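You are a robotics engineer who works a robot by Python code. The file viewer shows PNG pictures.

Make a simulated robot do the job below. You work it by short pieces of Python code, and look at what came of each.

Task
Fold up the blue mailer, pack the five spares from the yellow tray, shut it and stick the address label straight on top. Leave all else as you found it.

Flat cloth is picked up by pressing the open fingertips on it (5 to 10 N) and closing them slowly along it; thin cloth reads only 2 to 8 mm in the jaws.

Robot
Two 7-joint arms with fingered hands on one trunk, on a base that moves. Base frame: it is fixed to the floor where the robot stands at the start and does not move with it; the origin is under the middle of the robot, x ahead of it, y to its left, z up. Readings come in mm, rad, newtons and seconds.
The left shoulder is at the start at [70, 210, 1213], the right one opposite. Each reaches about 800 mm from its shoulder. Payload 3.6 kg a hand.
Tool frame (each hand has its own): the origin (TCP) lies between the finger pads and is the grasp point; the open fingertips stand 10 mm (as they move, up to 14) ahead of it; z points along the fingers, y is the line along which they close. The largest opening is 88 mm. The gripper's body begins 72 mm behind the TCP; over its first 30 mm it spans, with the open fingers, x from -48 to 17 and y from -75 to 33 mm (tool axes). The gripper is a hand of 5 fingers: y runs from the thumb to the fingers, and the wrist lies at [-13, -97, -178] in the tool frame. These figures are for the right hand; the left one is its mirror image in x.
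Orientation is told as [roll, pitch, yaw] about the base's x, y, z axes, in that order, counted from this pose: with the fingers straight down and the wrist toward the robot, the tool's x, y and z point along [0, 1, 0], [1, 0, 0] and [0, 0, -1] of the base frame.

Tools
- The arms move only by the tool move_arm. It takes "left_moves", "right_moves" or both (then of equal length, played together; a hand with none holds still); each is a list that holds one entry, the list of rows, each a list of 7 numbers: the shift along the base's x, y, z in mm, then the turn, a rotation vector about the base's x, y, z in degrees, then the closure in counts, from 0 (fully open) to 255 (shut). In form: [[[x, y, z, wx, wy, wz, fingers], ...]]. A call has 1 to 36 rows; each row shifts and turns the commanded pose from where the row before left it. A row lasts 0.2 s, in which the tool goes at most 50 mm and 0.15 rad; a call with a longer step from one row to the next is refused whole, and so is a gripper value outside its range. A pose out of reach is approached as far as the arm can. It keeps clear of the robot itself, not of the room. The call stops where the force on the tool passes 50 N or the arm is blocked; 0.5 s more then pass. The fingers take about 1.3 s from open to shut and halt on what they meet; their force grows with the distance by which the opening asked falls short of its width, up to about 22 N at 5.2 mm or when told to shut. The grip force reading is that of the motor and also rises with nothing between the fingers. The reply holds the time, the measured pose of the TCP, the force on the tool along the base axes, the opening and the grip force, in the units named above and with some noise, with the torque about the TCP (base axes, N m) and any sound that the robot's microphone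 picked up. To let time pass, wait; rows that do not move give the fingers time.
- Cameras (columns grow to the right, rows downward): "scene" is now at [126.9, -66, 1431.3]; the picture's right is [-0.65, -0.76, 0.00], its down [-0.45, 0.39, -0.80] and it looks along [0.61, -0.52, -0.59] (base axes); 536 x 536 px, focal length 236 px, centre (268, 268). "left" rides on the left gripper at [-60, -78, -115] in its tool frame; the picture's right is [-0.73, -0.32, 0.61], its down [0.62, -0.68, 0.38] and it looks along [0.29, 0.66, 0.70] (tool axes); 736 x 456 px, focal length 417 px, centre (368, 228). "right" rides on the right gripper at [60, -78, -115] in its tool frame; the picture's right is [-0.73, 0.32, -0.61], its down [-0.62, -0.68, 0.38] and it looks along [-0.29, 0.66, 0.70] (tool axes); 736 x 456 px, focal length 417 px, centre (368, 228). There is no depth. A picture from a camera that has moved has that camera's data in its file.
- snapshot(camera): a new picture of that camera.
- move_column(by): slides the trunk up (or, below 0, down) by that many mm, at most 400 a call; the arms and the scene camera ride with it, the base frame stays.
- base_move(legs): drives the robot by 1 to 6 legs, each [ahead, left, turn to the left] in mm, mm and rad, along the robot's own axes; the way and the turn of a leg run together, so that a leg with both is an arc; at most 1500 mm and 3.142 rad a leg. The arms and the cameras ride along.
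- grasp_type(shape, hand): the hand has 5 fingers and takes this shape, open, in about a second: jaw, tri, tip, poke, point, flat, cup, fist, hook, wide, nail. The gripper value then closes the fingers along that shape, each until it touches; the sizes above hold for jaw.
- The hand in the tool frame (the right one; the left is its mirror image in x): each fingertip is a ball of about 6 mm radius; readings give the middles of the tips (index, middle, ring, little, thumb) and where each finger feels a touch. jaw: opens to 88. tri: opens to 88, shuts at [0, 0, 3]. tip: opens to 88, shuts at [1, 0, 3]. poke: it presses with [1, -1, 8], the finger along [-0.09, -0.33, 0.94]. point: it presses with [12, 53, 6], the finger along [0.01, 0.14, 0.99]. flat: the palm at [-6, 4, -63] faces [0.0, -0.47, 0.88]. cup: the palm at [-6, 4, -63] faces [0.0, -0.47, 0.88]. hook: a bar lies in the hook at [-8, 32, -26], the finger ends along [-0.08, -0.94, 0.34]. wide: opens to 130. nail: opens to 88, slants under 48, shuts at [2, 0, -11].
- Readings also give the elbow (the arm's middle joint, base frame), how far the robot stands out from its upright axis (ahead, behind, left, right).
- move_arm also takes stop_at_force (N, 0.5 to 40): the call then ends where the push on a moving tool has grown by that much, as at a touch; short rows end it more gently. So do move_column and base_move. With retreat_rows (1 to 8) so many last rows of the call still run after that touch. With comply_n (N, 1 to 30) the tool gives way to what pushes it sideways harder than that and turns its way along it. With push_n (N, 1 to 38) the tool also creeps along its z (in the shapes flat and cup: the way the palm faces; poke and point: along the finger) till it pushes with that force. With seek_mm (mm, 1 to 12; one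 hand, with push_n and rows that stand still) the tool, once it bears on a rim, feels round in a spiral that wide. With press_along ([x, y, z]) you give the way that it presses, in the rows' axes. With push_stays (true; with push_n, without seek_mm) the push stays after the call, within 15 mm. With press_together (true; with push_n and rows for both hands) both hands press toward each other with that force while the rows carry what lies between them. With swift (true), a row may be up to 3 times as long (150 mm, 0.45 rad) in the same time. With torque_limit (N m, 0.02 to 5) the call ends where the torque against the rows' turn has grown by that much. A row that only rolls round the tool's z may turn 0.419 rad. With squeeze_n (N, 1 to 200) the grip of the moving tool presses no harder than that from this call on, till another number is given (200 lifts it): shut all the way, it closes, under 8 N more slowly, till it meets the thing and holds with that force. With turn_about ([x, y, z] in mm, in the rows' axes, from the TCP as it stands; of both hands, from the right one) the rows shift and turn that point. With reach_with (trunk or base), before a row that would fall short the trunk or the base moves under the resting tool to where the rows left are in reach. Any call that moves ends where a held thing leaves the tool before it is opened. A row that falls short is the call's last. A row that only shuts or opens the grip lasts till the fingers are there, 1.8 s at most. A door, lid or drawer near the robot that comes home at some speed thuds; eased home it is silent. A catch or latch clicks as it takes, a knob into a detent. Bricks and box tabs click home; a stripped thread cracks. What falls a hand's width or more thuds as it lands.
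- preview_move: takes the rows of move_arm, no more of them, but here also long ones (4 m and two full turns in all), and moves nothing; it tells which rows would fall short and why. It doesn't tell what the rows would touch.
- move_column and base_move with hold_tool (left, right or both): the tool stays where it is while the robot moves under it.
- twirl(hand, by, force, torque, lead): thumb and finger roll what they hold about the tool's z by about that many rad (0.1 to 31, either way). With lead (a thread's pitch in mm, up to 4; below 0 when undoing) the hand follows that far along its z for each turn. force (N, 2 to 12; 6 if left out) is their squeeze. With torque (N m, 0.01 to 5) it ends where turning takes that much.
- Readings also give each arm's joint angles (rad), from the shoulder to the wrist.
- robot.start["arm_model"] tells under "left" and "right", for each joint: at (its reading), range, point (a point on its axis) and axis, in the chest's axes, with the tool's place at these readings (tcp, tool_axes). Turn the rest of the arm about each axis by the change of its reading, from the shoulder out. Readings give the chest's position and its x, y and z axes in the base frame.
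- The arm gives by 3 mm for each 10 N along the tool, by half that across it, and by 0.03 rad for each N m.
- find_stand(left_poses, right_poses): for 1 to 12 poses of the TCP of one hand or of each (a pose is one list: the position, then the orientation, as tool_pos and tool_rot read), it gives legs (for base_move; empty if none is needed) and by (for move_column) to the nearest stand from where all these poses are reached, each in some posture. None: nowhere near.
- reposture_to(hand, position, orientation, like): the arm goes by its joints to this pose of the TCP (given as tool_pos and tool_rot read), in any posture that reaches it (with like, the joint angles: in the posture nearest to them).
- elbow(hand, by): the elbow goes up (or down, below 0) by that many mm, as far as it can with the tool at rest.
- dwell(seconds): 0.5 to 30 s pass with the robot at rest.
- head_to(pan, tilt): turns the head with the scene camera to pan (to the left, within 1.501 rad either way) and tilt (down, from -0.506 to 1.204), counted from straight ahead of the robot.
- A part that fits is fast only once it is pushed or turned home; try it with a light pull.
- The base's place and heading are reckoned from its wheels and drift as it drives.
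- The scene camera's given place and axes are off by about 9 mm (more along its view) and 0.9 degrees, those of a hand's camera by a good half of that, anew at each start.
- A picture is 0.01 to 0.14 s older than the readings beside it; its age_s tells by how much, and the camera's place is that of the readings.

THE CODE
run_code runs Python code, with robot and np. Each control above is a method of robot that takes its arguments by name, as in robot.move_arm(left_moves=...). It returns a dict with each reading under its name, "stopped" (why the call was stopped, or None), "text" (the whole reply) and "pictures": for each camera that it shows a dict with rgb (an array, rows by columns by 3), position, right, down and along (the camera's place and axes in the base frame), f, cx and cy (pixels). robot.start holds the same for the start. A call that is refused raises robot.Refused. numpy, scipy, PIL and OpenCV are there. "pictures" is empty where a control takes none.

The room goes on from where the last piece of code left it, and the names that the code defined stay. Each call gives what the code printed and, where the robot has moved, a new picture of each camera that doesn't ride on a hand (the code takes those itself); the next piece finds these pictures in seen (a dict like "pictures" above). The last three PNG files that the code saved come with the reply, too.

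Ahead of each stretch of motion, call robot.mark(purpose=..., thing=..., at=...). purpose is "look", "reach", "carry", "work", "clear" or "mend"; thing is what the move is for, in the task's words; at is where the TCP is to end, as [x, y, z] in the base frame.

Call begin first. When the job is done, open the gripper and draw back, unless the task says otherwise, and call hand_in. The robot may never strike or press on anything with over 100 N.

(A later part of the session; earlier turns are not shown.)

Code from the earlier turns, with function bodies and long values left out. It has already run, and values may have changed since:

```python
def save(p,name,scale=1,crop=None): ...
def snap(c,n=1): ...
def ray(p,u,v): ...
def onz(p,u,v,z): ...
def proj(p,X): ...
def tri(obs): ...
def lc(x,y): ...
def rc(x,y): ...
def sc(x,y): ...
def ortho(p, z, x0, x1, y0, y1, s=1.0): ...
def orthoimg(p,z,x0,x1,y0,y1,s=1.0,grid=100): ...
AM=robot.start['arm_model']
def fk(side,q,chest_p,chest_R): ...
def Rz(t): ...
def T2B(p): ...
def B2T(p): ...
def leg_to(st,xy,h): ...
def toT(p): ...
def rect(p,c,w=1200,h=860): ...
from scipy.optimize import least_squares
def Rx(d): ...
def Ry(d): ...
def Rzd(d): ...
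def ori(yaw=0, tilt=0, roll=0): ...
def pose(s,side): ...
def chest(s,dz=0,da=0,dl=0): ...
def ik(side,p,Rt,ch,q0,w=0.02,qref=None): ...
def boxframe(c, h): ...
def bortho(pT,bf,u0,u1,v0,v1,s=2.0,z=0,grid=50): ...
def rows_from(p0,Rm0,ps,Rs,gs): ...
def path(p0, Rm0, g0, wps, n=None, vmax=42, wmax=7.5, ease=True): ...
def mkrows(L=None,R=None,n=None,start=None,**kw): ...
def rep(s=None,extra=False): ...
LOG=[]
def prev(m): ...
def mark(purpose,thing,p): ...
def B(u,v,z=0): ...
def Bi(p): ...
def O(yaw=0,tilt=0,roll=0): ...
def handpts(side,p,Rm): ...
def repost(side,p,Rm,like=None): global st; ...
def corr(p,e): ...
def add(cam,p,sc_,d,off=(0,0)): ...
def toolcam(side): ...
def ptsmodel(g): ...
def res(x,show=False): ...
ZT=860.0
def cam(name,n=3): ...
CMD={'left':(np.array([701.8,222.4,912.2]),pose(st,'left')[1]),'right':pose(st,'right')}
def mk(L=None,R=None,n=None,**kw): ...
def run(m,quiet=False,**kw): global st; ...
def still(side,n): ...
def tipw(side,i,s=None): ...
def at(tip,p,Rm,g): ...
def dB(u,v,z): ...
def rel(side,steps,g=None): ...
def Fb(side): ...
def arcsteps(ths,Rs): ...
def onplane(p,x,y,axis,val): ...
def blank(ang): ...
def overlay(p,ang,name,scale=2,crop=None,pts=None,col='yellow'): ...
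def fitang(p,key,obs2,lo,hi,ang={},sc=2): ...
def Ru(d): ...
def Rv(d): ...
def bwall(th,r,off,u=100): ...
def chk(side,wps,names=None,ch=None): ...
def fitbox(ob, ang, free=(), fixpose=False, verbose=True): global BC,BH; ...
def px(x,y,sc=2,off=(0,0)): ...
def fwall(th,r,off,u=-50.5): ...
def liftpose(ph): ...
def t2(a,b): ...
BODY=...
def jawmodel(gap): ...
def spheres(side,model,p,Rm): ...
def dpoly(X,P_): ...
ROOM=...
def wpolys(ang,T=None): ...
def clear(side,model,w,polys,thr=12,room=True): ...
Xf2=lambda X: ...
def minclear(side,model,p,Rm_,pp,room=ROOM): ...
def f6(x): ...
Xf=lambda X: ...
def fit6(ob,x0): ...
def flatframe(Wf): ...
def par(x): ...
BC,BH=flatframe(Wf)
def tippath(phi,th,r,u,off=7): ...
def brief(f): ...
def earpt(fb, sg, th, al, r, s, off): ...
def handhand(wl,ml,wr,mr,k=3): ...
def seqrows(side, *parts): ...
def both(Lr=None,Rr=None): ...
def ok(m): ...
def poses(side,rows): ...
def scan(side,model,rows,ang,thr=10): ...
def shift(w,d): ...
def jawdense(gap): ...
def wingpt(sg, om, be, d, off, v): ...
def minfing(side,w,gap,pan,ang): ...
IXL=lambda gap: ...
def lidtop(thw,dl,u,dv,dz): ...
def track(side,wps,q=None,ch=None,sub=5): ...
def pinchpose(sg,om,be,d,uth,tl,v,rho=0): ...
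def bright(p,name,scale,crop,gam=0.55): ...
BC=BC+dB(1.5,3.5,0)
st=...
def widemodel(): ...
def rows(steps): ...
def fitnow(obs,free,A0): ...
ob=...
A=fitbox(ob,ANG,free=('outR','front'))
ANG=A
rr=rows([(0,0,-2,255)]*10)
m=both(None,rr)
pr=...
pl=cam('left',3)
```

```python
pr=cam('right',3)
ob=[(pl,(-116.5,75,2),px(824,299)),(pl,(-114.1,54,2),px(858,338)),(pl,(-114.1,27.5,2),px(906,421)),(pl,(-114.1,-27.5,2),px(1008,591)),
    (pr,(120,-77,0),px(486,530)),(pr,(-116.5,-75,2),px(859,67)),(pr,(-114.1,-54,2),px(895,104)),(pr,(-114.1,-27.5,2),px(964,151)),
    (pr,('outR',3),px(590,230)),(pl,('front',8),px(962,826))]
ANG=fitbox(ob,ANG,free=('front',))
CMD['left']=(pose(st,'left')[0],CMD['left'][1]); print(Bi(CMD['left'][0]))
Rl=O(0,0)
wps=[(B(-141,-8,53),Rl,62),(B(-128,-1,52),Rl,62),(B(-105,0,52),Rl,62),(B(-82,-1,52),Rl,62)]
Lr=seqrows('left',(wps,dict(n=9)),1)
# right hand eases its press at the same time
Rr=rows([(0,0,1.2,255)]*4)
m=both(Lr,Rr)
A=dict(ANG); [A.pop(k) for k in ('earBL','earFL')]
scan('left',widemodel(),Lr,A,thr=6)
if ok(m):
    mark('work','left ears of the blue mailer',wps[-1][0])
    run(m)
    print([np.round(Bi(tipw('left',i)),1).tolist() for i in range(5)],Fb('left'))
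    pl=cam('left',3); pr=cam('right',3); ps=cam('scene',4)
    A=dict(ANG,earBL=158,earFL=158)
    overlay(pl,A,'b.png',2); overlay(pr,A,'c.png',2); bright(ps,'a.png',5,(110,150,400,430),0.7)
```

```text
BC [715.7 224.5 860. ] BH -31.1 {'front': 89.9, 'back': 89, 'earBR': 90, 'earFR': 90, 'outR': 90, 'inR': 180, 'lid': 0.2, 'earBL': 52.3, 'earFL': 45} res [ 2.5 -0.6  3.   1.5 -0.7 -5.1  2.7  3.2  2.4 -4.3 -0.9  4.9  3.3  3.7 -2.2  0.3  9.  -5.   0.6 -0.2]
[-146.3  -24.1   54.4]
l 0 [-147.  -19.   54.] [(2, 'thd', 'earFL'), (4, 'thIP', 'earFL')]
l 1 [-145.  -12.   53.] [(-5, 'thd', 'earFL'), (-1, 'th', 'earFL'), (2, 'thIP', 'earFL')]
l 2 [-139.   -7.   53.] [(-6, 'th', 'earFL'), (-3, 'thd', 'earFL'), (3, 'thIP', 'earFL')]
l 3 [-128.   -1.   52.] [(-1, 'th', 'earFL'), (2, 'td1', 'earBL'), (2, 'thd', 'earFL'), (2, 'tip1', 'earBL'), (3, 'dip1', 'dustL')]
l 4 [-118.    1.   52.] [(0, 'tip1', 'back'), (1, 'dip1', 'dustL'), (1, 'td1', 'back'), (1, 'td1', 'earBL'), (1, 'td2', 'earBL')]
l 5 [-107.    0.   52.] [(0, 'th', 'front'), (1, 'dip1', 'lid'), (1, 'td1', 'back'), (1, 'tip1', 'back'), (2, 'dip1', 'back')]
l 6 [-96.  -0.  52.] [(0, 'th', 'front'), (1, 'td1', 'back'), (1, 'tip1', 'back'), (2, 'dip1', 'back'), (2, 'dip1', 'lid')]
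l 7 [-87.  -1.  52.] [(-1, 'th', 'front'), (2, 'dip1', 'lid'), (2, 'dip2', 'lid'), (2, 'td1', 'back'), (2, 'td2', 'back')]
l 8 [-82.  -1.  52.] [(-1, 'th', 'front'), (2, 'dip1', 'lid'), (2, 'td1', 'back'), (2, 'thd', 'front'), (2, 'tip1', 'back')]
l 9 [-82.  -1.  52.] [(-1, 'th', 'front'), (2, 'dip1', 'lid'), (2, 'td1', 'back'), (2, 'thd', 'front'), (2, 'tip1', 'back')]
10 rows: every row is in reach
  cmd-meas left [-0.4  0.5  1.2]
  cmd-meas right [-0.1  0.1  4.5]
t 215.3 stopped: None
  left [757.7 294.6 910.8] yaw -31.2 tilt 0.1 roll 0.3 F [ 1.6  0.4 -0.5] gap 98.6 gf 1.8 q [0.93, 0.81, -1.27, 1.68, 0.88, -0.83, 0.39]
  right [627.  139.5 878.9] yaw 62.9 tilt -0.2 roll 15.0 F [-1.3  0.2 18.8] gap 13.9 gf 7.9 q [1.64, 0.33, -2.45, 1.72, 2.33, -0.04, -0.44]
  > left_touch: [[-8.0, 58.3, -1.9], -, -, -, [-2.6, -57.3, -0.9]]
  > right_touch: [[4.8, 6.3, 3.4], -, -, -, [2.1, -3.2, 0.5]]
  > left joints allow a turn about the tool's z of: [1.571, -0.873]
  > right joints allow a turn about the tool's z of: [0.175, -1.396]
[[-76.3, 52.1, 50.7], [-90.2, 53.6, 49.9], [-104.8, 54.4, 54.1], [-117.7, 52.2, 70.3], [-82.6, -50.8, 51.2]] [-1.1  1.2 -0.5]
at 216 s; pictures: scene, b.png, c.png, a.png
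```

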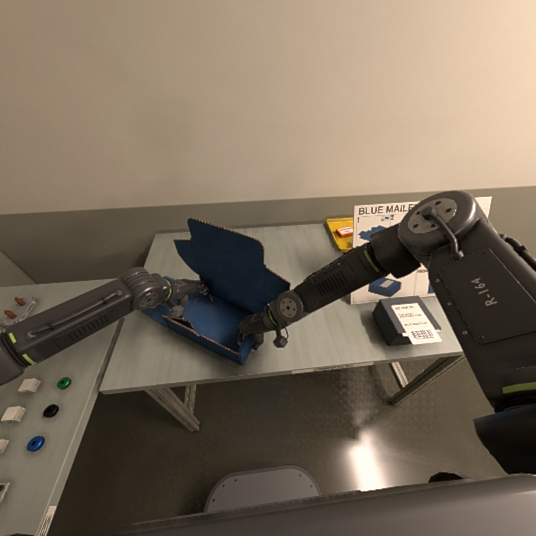

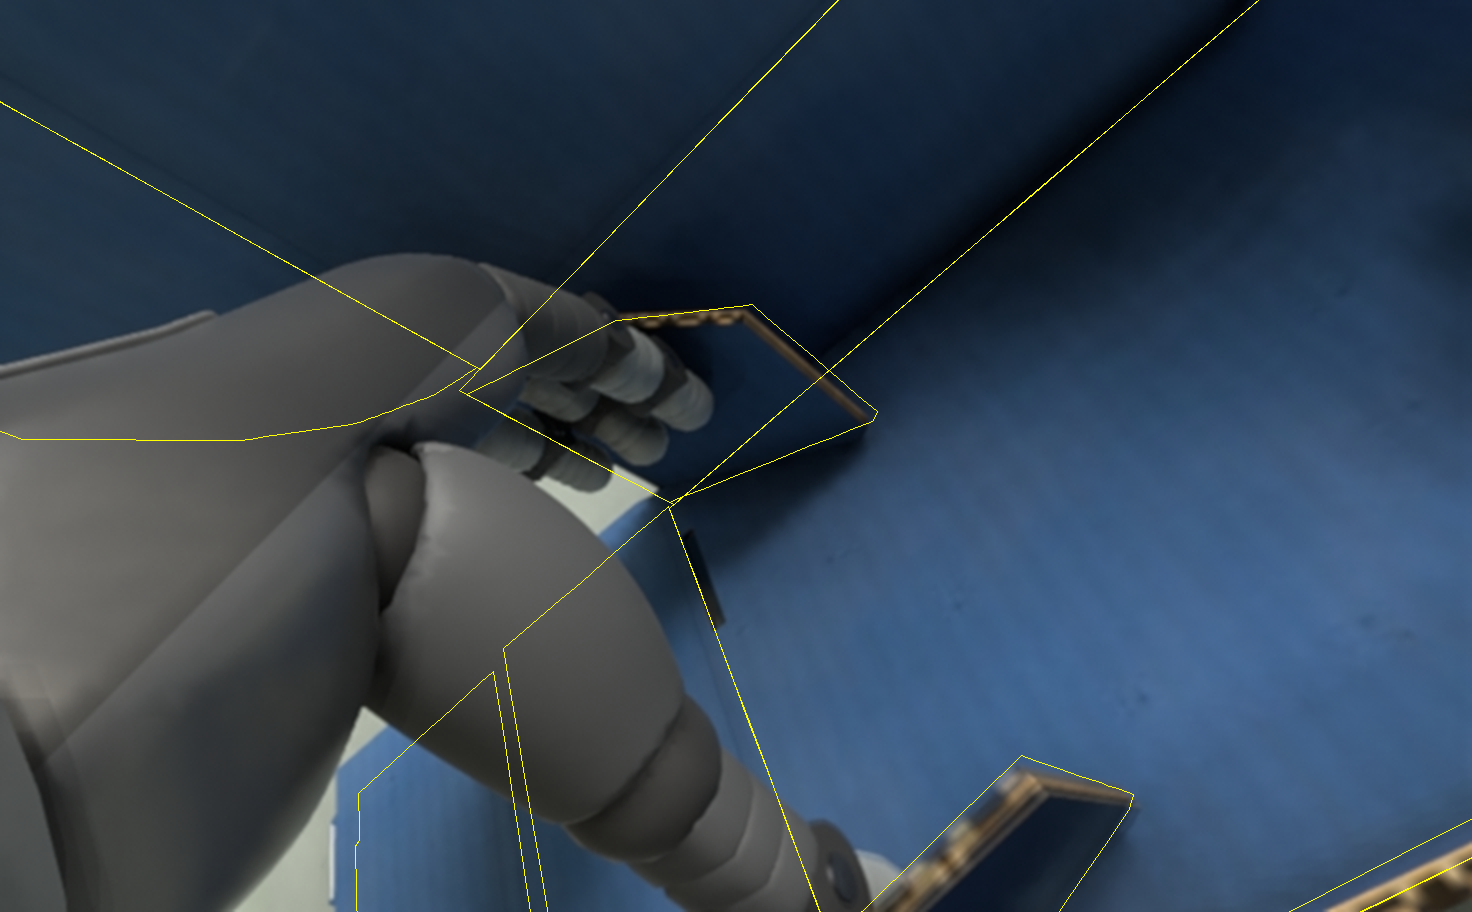

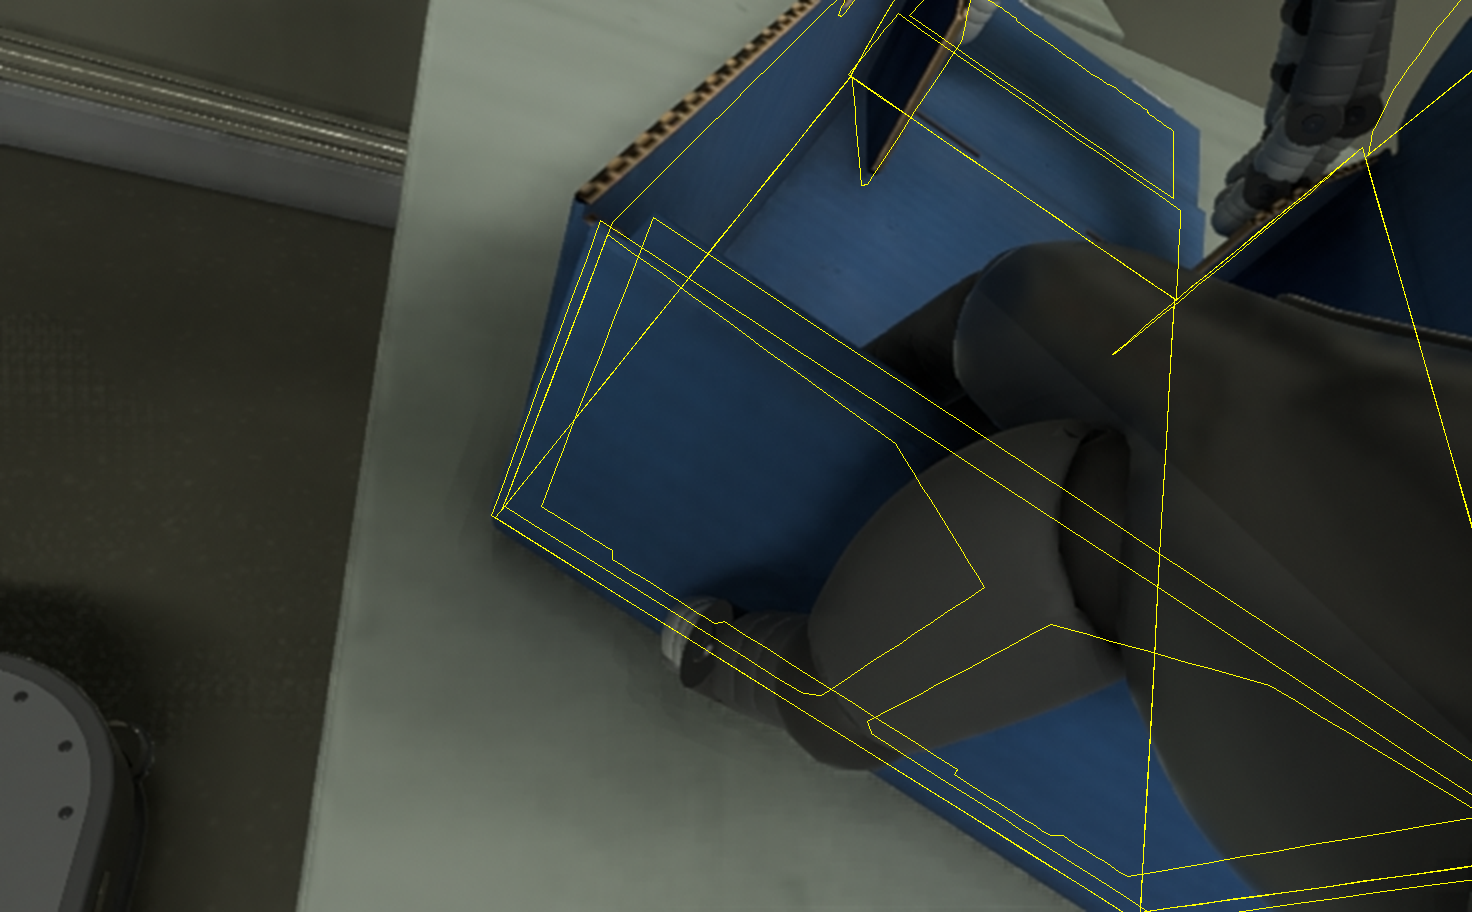

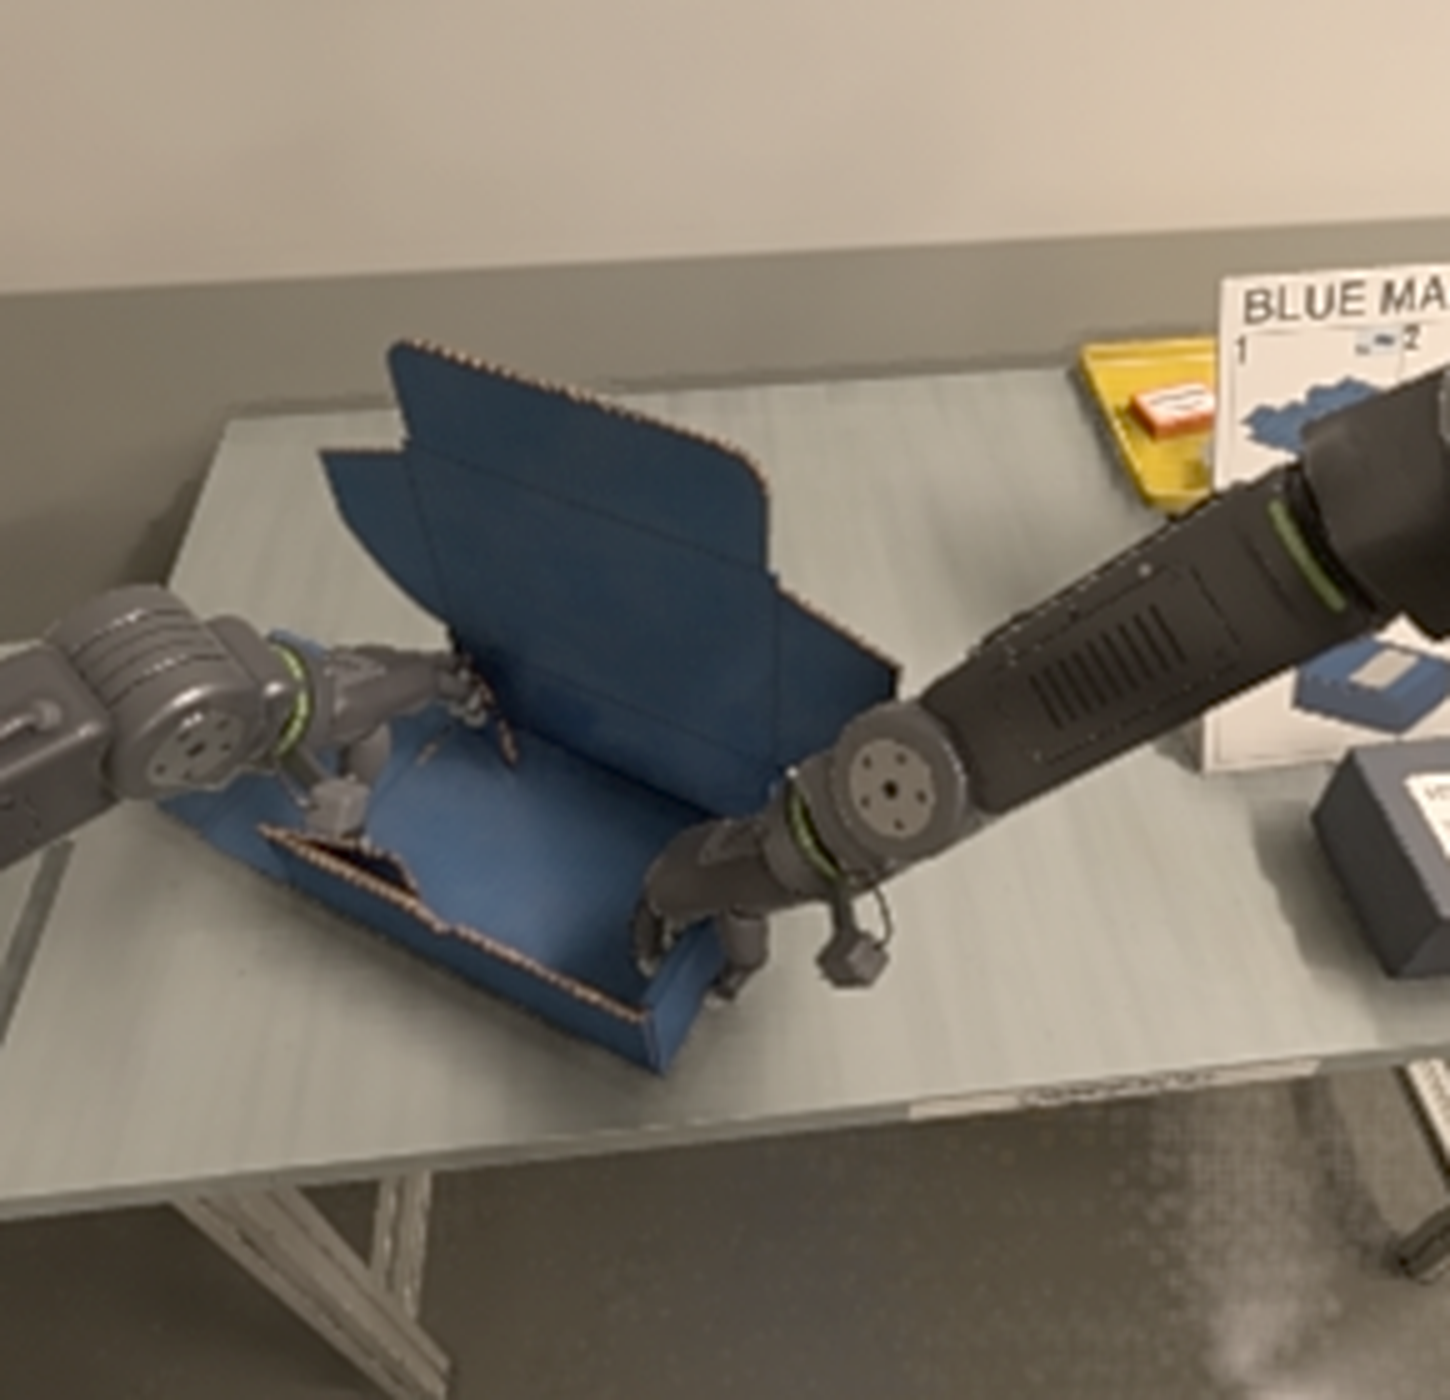

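```python
bl=blank(dict(ANG,earBL=158,earFL=158)); print(bl['earBL'],bl['earFL'])
ob=[(pl,(-114.1,54,2),px(688,532)),(pl,(-114.1,27.5,2),px(719,625)),
    (pl,('earBL',3),px(743,314)),(pl,('earBL',2),px(872,420)),
    (pl,('earFL',3),px(1034,778)),(pl,('earFL',2),px(1134,801)),
    (pr,(120,-77,0),px(492,523)),(pr,(-114.1,-27.5,2),px(977,153)),(pr,('front',2),px(581,197)),(pr,('back',3),px(1393,150)),(pr,('earFL',2),px(874,172))]
print(bl['back'])
A=fitbox(ob,dict(ANG,earBL=155,earFL=155),free=('front','back','earBL','earFL'))
overlay(pl,A,'b.png',2); overlay(pr,A,'c.png',2)
```

```text
[[-117.    76.     3. ]
 [ -54.    50.6    3.4]
 [ -51.2   49.5    6.5]
 [ -51.2   50.4   57.5]
 [ -74.3   60.    71.3]
 [-117.    77.3   74. ]] [[-117.   -76.     3. ]
 [ -54.   -50.5    3. ]
 [ -51.2  -49.4    6. ]
 [ -51.2  -49.5   57. ]
 [ -74.3  -58.9   71. ]
 [-117.   -76.1   74. ]]
[[-117.    76.     1. ]
 [ 117.    76.     1. ]
 [ 117.    77.3   76. ]
 [-117.    77.3   76. ]]
BC [717.7 223.3 860. ] BH -32.0 {'front': 85.6, 'back': 87.3, 'earBR': 90, 'earFR': 90, 'outR': 90, 'inR': 180, 'lid': 0.2, 'earBL': 152.8, 'earFL': 160.3} res [ 5.4  5.   4.4 -2.3  0.2 -0.9  0.5  1.3  0.2  2.5 -1.2 -3.9  1.  -2.2 -6.6  2.2  1.  -0.1 -7.5  5.1 -2.2  4.1]
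at 216 s; pictures: b.png, c.png
```

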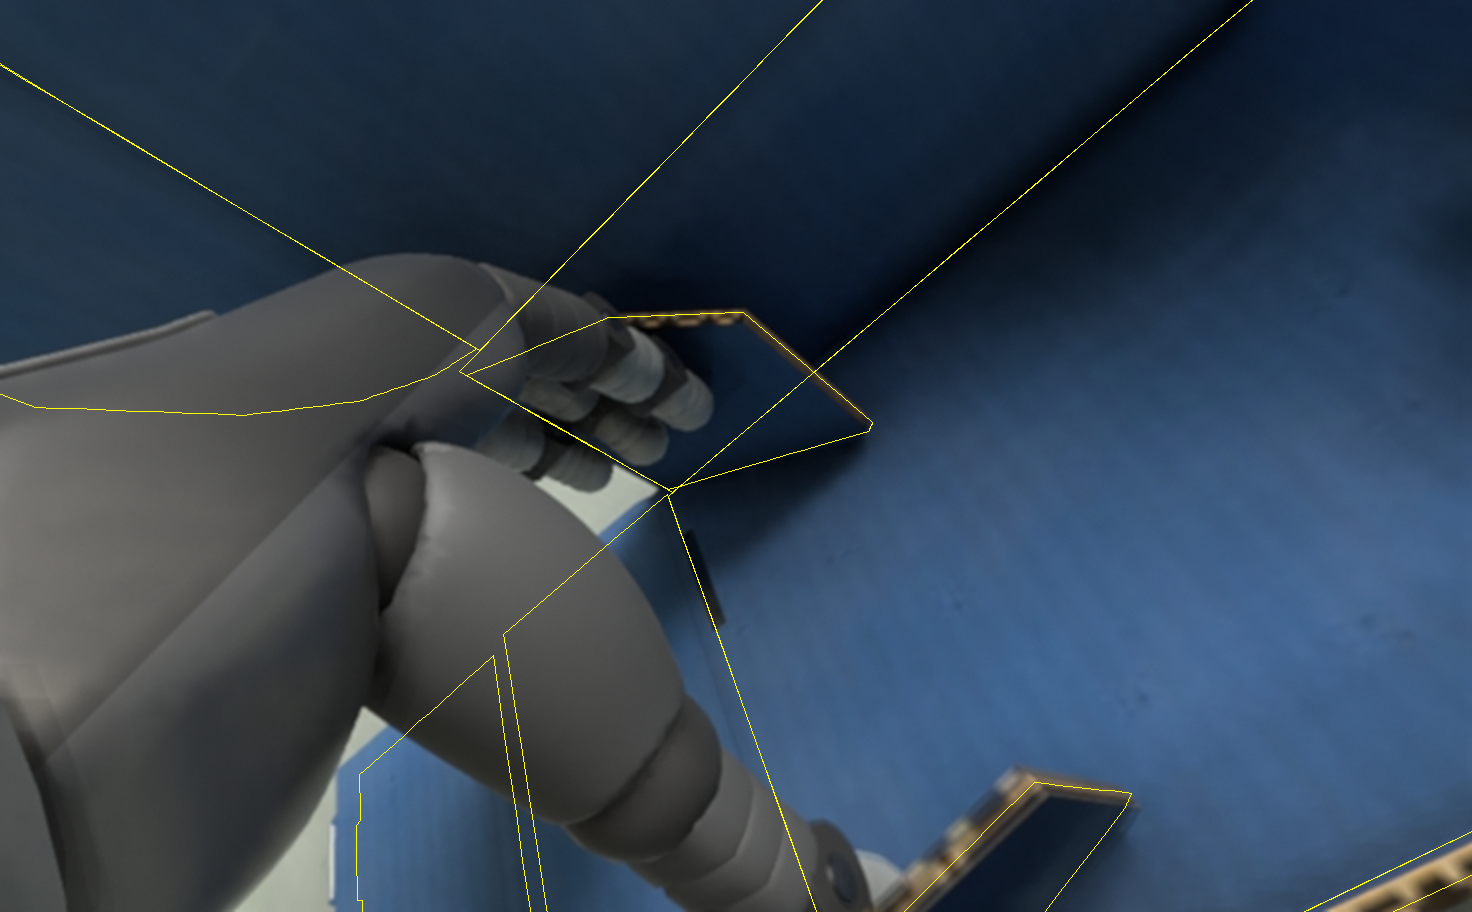

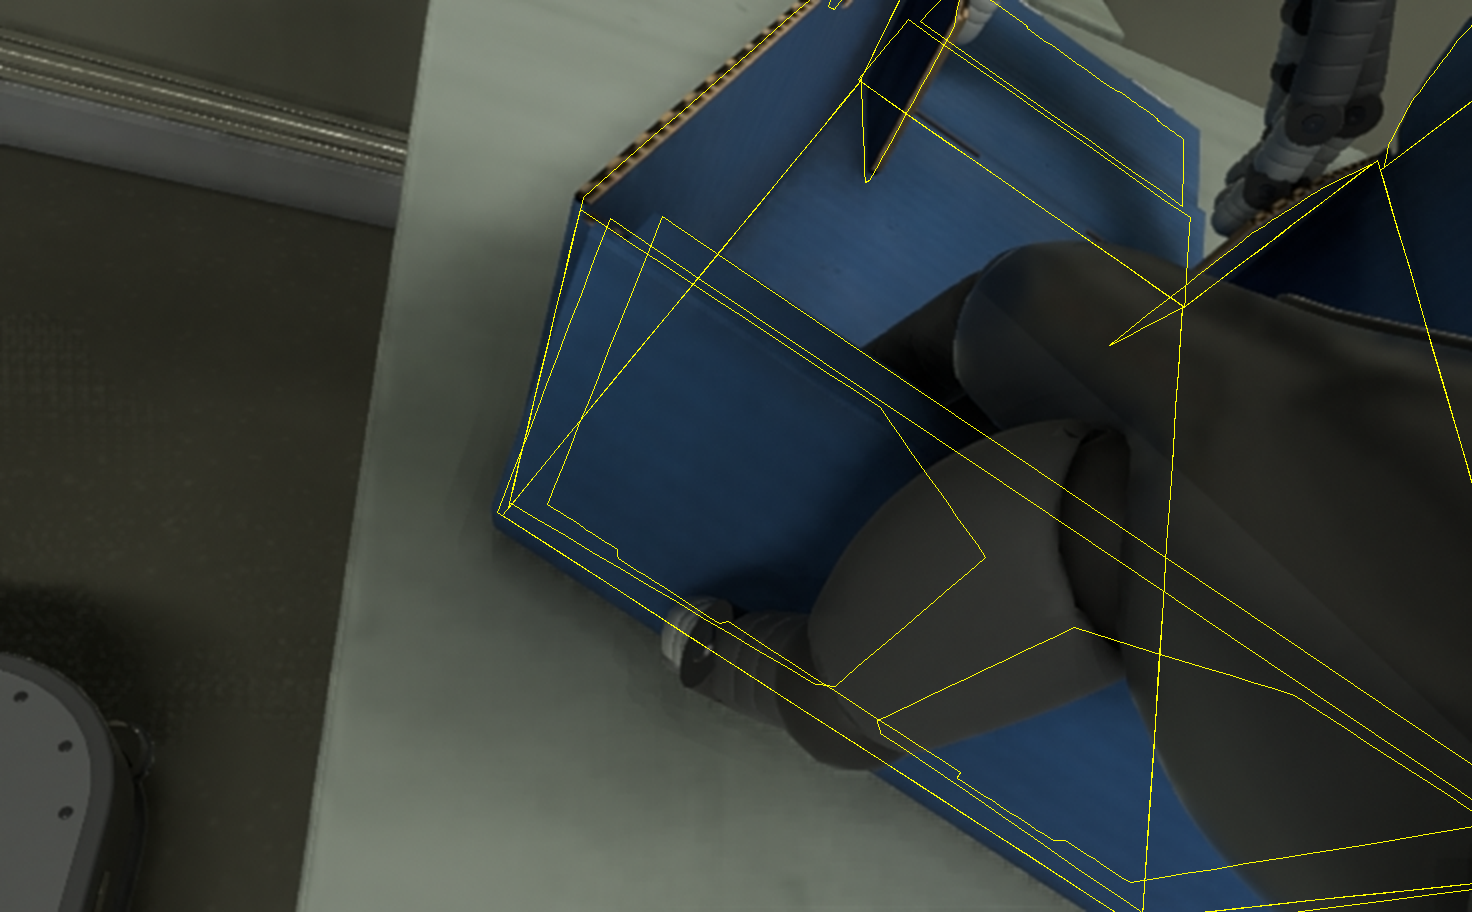

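```python
keep=(BC.copy(),BH)
obl=[(pl,(-114.1,54,2),px(688,532)),(pl,(-114.1,27.5,2),px(719,625)),(pl,('earBL',3),px(743,314)),(pl,('earBL',2),px(872,420)),(pl,('earFL',3),px(1030,776)),(pl,('earFL',2),px(1134,801)),(pl,('inL',2),px(337,768)),(pl,('inL',3),px(335,818))]
print(blank(A)['inL'][:5])
A1=fitbox(obl,dict(A,front=85,back=86),free=('earBL','earFL'))
print([np.round(Bi(tipw('left',i)),1).tolist() for i in (0,4)])
overlay(pl,A1,'b.png',2)
obr=[(pr,(120,-77,0),px(492,523)),(pr,(-114.1,-27.5,2),px(977,153)),(pr,('front',2),px(581,197)),(pr,('back',3),px(1393,150)),(pr,('earFL',2),px(874,172)),(pr,('inL',2),px(1199,129)),(pr,('outR',3),px(595,226))]
A2=fitbox(obr,A,free=('front','back','earFL'))
overlay(pr,A2,'c.png',2)
BC,BH=keep
```

```text
[[-201.   -72.5    1. ]
 [-201.    72.5    1. ]
 [-274.5   70.2    1. ]
 [-274.5   54.     1. ]
 [-277.    53.     1. ]]
BC [718.7 223.6 860. ] BH -32.2 {'front': 85, 'back': 86, 'earBR': 90, 'earFR': 90, 'outR': 90, 'inR': 180, 'lid': 0.2, 'earBL': 152.1, 'earFL': 160.8} res [ 4.2  4.2  3.  -3.3 -3.5 -2.2 -2.   1.5  0.6  6.2 -3.2 -3.4 10.9  1.7 12.3 -0.8]
[[-76.4, 47.8, 50.7], [-80.9, -55.2, 51.2]]
BC [717.3 223.  860. ] BH -31.8 {'front': 85.4, 'back': 83.8, 'earBR': 90, 'earFR': 90, 'outR': 90, 'inR': 180, 'lid': 0.2, 'earBL': 152.8, 'earFL': 158.9} res [ 0.2 -0.7 -7.3  2.1 -0.7  1.1 -3.   9.3 -0.4  5.  -8.4  4.7  6.4 -2.1]
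at 216 s; pictures: b.png, c.png
```

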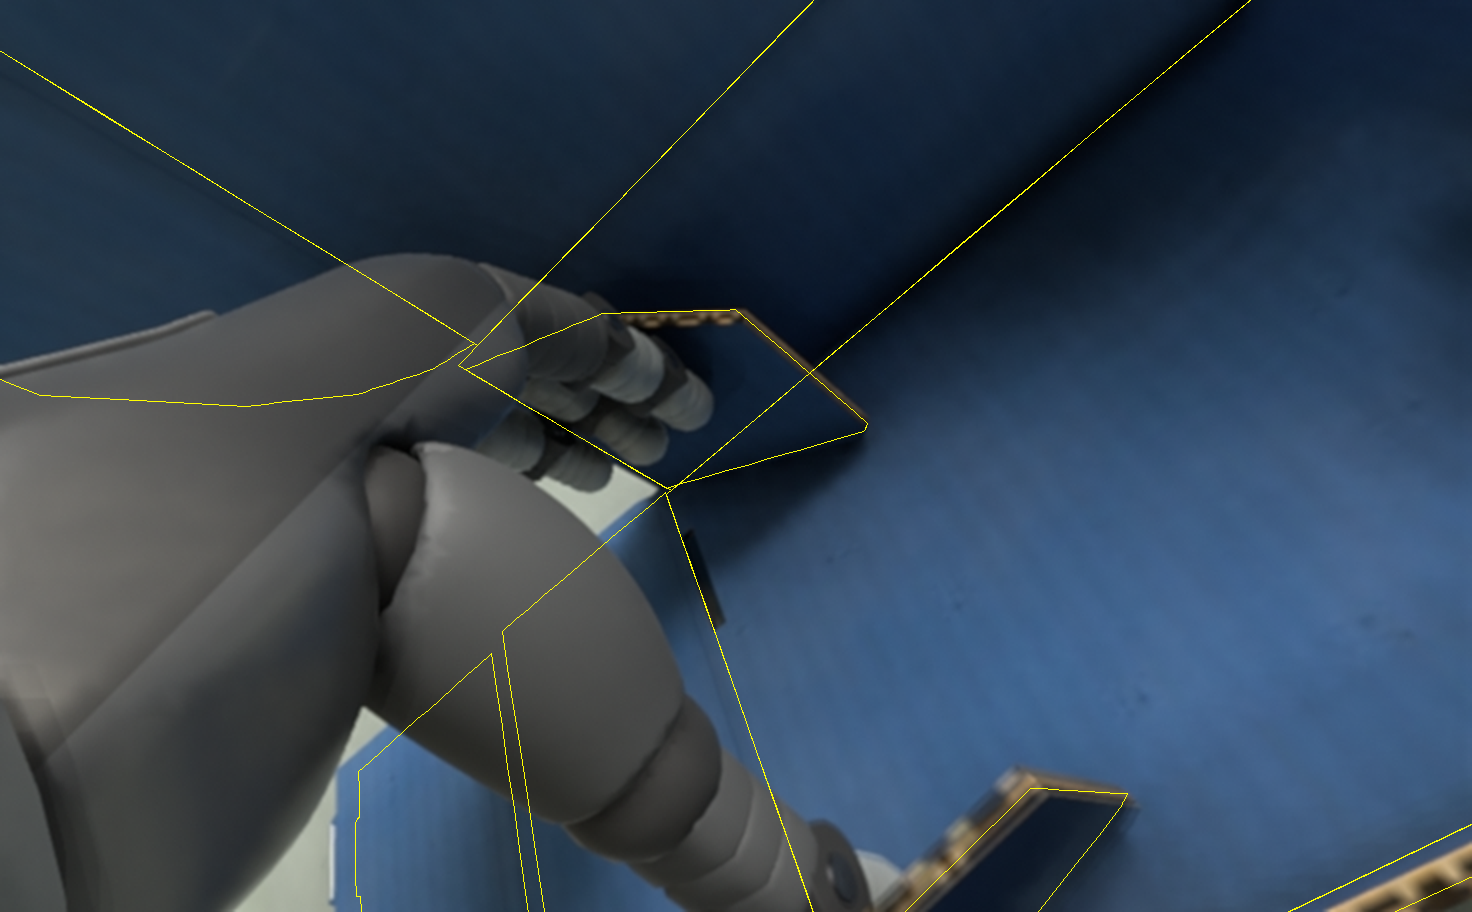

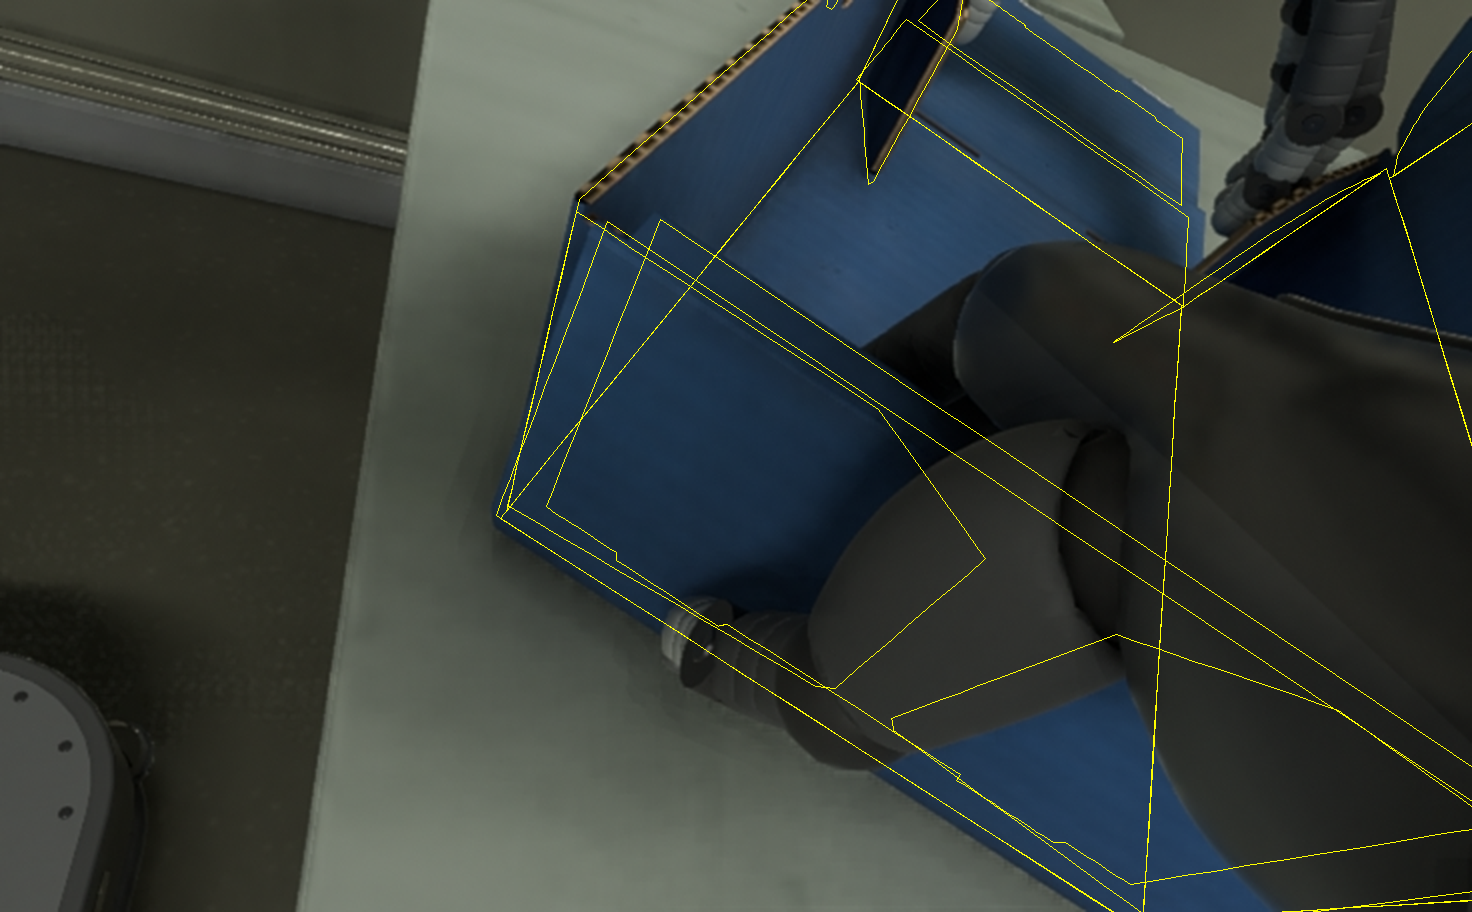

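```python
print(BODY)
def unpar(Rm):
    s=least_squares(lambda x:(par(x)-Rm).ravel(),[0,45,30]); return np.round(s.x)
for s in LOG[-26:]:
    p,Rm=pose(s,'right'); pL,RL=pose(s,'left')
    print(s['time_s'],'R',np.round(Bi(p)),unpar(Rm),s['right_shape'],s['right_finger_gap'],'ix',np.round(Bi(tipw('right',0,s))),'th',np.round(Bi(tipw('right',4,s))),np.round(B2T(s['right_contact_force'])),'| L',np.round(Bi(pL)),s['left_shape'],np.round(s['left_contact_force'][2]))
```

```text
[('mcp1', (8, 22, -75), 12), ('mcp2', (-8, 22, -76), 12), ('mcp3', (-24, 20, -78), 12), ('mcp4', (-36, 16, -80), 12), ('palm', (-13, -10, -95), 26), ('palm2', (-13, -30, -105), 30), ('flange', (-13, -55, -123), 37), ('wrist', (-13, -97, -178), 52), ('cam', (60, -78, -115), 19), ('mount', (32, -80, -135), 12)]
120.1 R [ 100. -109.  101.] [ 9. 55. 47.] poke 0.1 ix [  97. -109.  100.] th [ 119. -132.  118.] [-0. -0. -0.] | L [-53. -61.  85.] nail -0.0
124.3 R [ 101. -108.  100.] [ 9. 55. 47.] poke 0.1 ix [  98. -108.   99.] th [ 120. -131.  117.] [0. 1. 0.] | L [-50. -39.  39.] jaw 0.0
126.1 R [ 101. -108.  100.] [ 9. 55. 47.] poke 0.1 ix [  98. -108.   99.] th [ 120. -131.  117.] [1. 0. 0.] | L [-27. -79.  40.] jaw 1.0
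129.3 R [ 201. -159.   63.] [ 4. 46. 48.] poke 0.1 ix [ 198. -159.   61.] th [ 216. -184.   81.] [-0.  0.  0.] | L [ -25. -100.   42.] jaw 6.0
132.5 R [ 85. -48.  35.] [-14. 104.  35.] poke 0.1 ix [ 85. -50.  34.] th [108. -42.  60.] [ 0. -1. -1.] | L [-24. -95.  42.] jaw 12.0
133.9 R [ 77. -58.  38.] [-19. 110.  32.] poke 0.1 ix [ 75. -61.  35.] th [ 98. -47.  62.] [-0.  0.  1.] | L [-24. -95.  42.] jaw 12.0
139.4 R [315. -86. -64.] [ 0. 50. 60.] poke 0.1 ix [312. -86. -66.] th [ 335. -110.  -50.] [ 0. -0.  0.] | L [-25. -97.  42.] jaw 11.0
143.4 R [249. -47.  62.] [ 0. 78. 52.] jaw 81.6 ix [217. -45.  98.] th [278. -53.  23.] [ 0.  0. -1.] | L [-24. -96.  42.] jaw 11.0
146.3 R [120. -45. 103.] [ 0. 96. 19.] jaw 81.1 ix [ 72. -56. 119.] th [166. -40.  86.] [-1. -1.  1.] | L [-25. -95.  42.] jaw 11.0
164.7 R [119. -45. 105.] [ 0. 96. 19.] jaw 80.9 ix [ 72. -56. 120.] th [165. -40.  88.] [-1. -0.  1.] | L [-56. 202. 224.] jaw 0.0
173.9 R [118. -44. 105.] [ 0. 96. 19.] jaw 81.1 ix [ 71. -55. 120.] th [165. -38.  88.] [ 1. -1.  2.] | L [-39.  33. 273.] jaw -1.0
182.9 R [ 86. -42.  49.] [-14.  96.   1.] jaw 48.1 ix [ 57. -51.  50.] th [114. -40.  45.] [-1.  3.  5.] | L [-40.  33. 272.] jaw 1.0
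185.0 R [101. -40.  36.] [-17.  95.  -1.] jaw 49.4 ix [ 70. -50.  35.] th [128. -39.  33.] [ 2.  7. 19.] | L [-41.  31. 273.] jaw 0.0
189.4 R [104. -42.  35.] [-17.  95.  -1.] jaw 50.9 ix [ 72. -51.  33.] th [131. -40.  32.] [ 2.  4. 10.] | L [111. -93.  93.] jaw 0.0
190.8 R [102. -40.  35.] [-17.  95.  -1.] jaw 50.5 ix [ 71. -49.  33.] th [131. -38.  32.] [3. 1. 9.] | L [121. -79.  81.] jaw 2.0
192.7 R [103. -37.  35.] [-17.  95.  -1.] jaw 50.5 ix [ 72. -46.  32.] th [132. -36.  32.] [0. 2. 2.] | L [121. -79.  76.] jaw 6.0
195.1 R [106. -36.  28.] [-17.  95.  -1.] jaw 49.2 ix [ 74. -45.  27.] th [134. -33.  26.] [ 0.  3. 10.] | L [-165.  -22.  107.] jaw -0.0
198.5 R [107. -36.  28.] [-17.  95.  -2.] jaw 43.3 ix [ 77. -45.  27.] th [133. -34.  26.] [-0.  1. 10.] | L [-163.  -46.   53.] wide 0.0
200.5 R [107. -37.  27.] [-17.  95.  -1.] jaw 42.8 ix [ 77. -47.  27.] th [133. -35.  26.] [0. 1. 9.] | L [-142.  -24.   55.] wide 24.0
202.6 R [109. -35.  30.] [-17.  95.  -2.] jaw 45.3 ix [ 80. -43.  29.] th [136. -34.  28.] [-1. -2.  0.] | L [-143.  -23.   56.] wide 9.0
204.3 R [105. -33.  30.] [-17.  95.  -2.] jaw 47.7 ix [ 76. -41.  29.] th [133. -31.  27.] [-1. -1. -1.] | L [-144.  -23.   56.] wide 4.0
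205.8 R [106. -33.  30.] [-17.  95.  -2.] jaw 46.6 ix [ 77. -41.  28.] th [134. -31.  27.] [-1. -0. -0.] | L [-145.  -27.   53.] wide 4.0
208.1 R [115. -34.  28.] [-17.  94.  -2.] jaw 23.1 ix [ 96. -41.  26.] th [129. -34.  25.] [ 0. -0.  1.] | L [-146.  -28.   54.] wide 2.0
210.6 R [120. -35.  27.] [-17.  95.  -2.] jaw 12.4 ix [110. -42.  25.] th [125. -35.  28.] [-0. -0. -0.] | L [-147.  -27.   53.] wide 1.0
212.9 R [119. -33.  19.] [-15.  95.  -2.] jaw 14.0 ix [109. -38.  18.] th [127. -34.  19.] [-3.  0. 27.] | L [-146.  -29.   54.] wide 0.0
215.3 R [119. -33.  19.] [-15.  95.  -1.] jaw 13.9 ix [109. -40.  18.] th [126. -34.  19.] [-1.  0. 19.] | L [-82.  -4.  51.] wide -0.0
at 216 s; pictures: none, as the robot has not moved
```

```python
ANG=dict(A,front=86,back=85,earBL=90,earFL=90)
print(AM['right']['range'])
ch=chest(st)
qr=np.array(st['right_joint angles']); ql=np.array(st['left_joint angles'])
mir=np.array([1,-1,-1,1,-1,1,-1])
print(robot.start['right_joint angles'],robot.start['left_joint angles'])
# natural solutions for the right arm
for nm,p,Rm in [('up',B(119,-33,105),par([-15,95,0])),('front',B(45,-79,105),O(0,0)),('front low',B(45,-79,40),O(0,0))]:
    for q0 in [qr,np.array([0.93,0.81,1.27,1.68,-0.88,-0.83,-0.39]),np.array([0.93,-0.81,1.27,1.68,-0.88,-0.83,-0.39]),np.array([0.93,0.81,-1.27,1.68,0.88,-0.83,0.39])]:
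        q,e,mg,pts=ik('right',p,Rm,ch,q0); print(nm,np.round(q,2),'err %.1f m %.2f'%(e,mg.min()),'elb',pts[3])
```

```text
[[-1.15192, 2.96706], [-0.40143, 2.56563], [-2.56563, 2.56563], [0.03491, 2.51327], [-2.86234, 2.86234], [-1.41372, 1.41372], [-3.00197, 3.00197]]
[-1.084, 1.175, 1.56, 2.327, 1.506, -1.412, 0.363] [1.939, 0.218, -1.655, 1.499, 1.306, -1.412, 1.314]
up [ 1.6  0.6 -2.   1.9  1.6 -0.4  0.2] err 0.0 m 0.51 elb [ 543.3 -221.7 1263.2]
up [ 0.5  0.4 -0.7  1.9 -2.1  1.4  3. ] err 1.1 m 0.00 elb [ 433.7 -163.6 1026.5]
up [ 0.5  0.3 -0.6  1.9  1.  -1.4 -0.1] err 9.3 m 0.00 elb [ 430.4 -157.6 1022.3]
up [ 1.   0.7 -1.4  1.9  1.3 -0.9  0.1] err 0.0 m 0.54 elb [ 500.2 -236.8 1144.8]
front [ 2.6 -0.4 -2.6  1.8  2.3 -0.4  2.3] err 248.9 m 0.00 elb [ 444.5   63.8 1492.7]
front [ 0.  -0.4 -0.6  1.7 -1.1 -1.4  0.8] err 153.8 m 0.00 elb [299.5  63.8 997.7]
front [ 0.  -0.4 -0.6  1.7 -1.1 -1.4  0.8] err 153.8 m 0.00 elb [299.5  63.8 997.7]
front [ 1.8 -0.3 -2.2  1.6  1.3 -1.4  2.5] err 0.0 m 0.04 elb [ 558.    39.1 1324.5]
front low [ 0.  -0.4 -0.6  1.6  2.1  1.4 -2.1] err 91.9 m 0.00 elb [301.7  63.7 997.9]
front low [ 0.  -0.4 -0.6  1.6 -1.  -1.4  1. ] err 91.8 m 0.00 elb [301.7  63.7 997.9]
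front low [ 0.  -0.4 -0.6  1.6 -1.  -1.4  1. ] err 91.8 m 0.00 elb [301.7  63.7 997.9]
front low [ 0.  -0.4 -0.6  1.6 -1.  -1.4  1. ] err 91.8 m 0.00 elb [301.7  63.7 997.9]
at 216 s; pictures: none, as the robot has not moved
```

```python
import contextlib
@contextlib.contextmanager
def boxat(c,h):
    global BC,BH
    k=(BC.copy(),BH); BC=np.array([c[0],c[1],ZT],float); BH=h
    try: yield
    finally: BC,BH=k
def gw(gap): return float(np.clip(255*(1-gap/130),0,255))
def tipL(gap): return np.array([-5,gap/2+5.5,2.0])
def rollpath(v0=-30,rho=0):
    W=[]
    def f(om,be,d,v,yaw,tl,gap,dz=0,rh=0):
        W.append(at(tipL(gap),B(*(wingpt(-1,om,be,d,7,v)+[0,0,dz])),par([rh,yaw,tl]),gw(gap)))
    f(0,0,58,-56,-44,60,90,-16)
    f(10,0,58,-56,-50,60,90)
    f(25,0,58,-52,-60,57,90)
    f(45,0,58,-46,-73,52,90)
    f(70,8,58,-40,-82,38,90)
    f(88,25,58,v0-5,-88,25,90)
    f(89,60,58,v0-5,-90,14,90,0,rho*.3)
    f(89,95,58,v0-5,-90,6,84,0,rho*.6)
    f(89,125,58,v0-5,-90,0,62,0,rho)
    f(89,150,58,v0-5,-90,0,38,0,rho)
    f(89,168,58,v0-5,-90,0,20,0,rho)
    return W
def evalpath(side,W,ch,q0,show=False):
    q=q0; worst=(9,0); js=[]
    for k in range(3): q,e,mg,pts=ik(side,W[0][0],W[0][1],ch,q)
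    for w in W:
        q,e,mg,pts=ik(side,w[0],w[1],ch,q); js.append(q)
        if show: print(np.round(Bi(w[0])),np.round(q,2),'e %.1f m %.2f'%(e,mg.min()),'elb',np.round(pts[3]),'wr',np.round(pts[5]))
        worst=(min(worst[0],mg.min()),max(worst[1],e))
    js=np.array(js); return 'm %.2f e %.0f j6 %.2f..%.2f j5 %.2f..%.2f j3min %.2f'%(*worst,js[:,5].min(),js[:,5].max(),js[:,4].min(),js[:,4].max(),js[:,2].min())
for h,l in [(0,40),(0,120),(10,0),(10,60),(10,120),(18,30),(18,90),(27,46),(27,110)]:
    a_=523+274.6*np.sin(np.radians(h))+70*np.cos(np.radians(h))
    with boxat((a_,l),h):
        W=rollpath()
        r=ik('right',B(119,-33,19),par([-15,93,0]),ch,np.array([1.6,0.6,-2.,1.9,1.6,-0.4,0.2]))
        r2=ik('left',B(-80,0,51),O(0,0),ch,ql)
        print(h,l,round(a_),evalpath('left',W,ch,np.array([0.5,0.6,-1.0,1.6,1.2,-0.6,0.])),'| R pinch e %.0f m %.2f'%(r[1],r[2].min()),np.round(r[0],1),'| L in e %.0f m %.2f'%(r2[1],r2[2].min()))
```

```text
0 40 593 m 0.25 e 0 j6 0.40..1.09 j5 -2.06..0.41 j3min -1.66 | R pinch e 0 m 0.40 [ 1.   1.1 -1.5  1.7  2.  -1.  -1.2] | L in e 0 m 0.00
0 120 593 m 0.22 e 0 j6 0.68..1.20 j5 -1.86..0.26 j3min -1.36 | R pinch e 0 m 0.48 [ 1.   0.9 -1.6  1.8  1.8 -0.9 -0.9] | L in e 9 m 0.00
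10 0 640 m 0.36 e 0 j6 -0.84..0.90 j5 0.05..1.05 j3min -2.18 | R pinch e 0 m 0.13 [ 1.1  0.9 -1.6  1.3  2.1 -1.3 -1.5] | L in e 0 m 0.02
10 60 640 m 0.07 e 0 j6 -0.50..0.99 j5 -0.78..1.10 j3min -2.49 | R pinch e 0 m 0.20 [ 1.1  0.8 -1.6  1.4  2.1 -1.2 -1.4] | L in e 0 m 0.00
10 120 640 m 0.26 e 0 j6 0.46..1.09 j5 -2.01..0.43 j3min -1.45 | R pinch e 0 m 0.26 [ 1.1  0.7 -1.6  1.4  2.  -1.2 -1.2] | L in e 1 m 0.00
18 30 674 m 0.31 e 0 j6 -0.87..0.88 j5 0.45..0.99 j3min -1.69 | R pinch e 0 m 0.00 [ 1.2  0.7 -1.7  1.   2.2 -1.4 -1.7] | L in e 0 m 0.02
18 90 674 m 0.18 e 0 j6 -0.75..0.96 j5 -0.21..1.06 j3min -2.38 | R pinch e 0 m 0.06 [ 1.2  0.6 -1.7  1.1  2.1 -1.4 -1.6] | L in e 0 m 0.01
27 46 710 m 0.26 e 0 j6 -0.95..0.85 j5 0.43..0.87 j3min -1.41 | R pinch e 114 m 0.00 [ 1.2  0.2 -2.   0.2  2.4 -1.4 -2.1] | L in e 0 m 0.02
27 110 710 m 0.30 e 0 j6 -0.86..0.89 j5 0.42..1.01 j3min -1.43 | R pinch e 76 m 0.00 [ 1.3  0.2 -1.9  0.3  2.4 -1.4 -1.9] | L in e 0 m 0.02
at 216 s; pictures: none, as the robot has not moved
```

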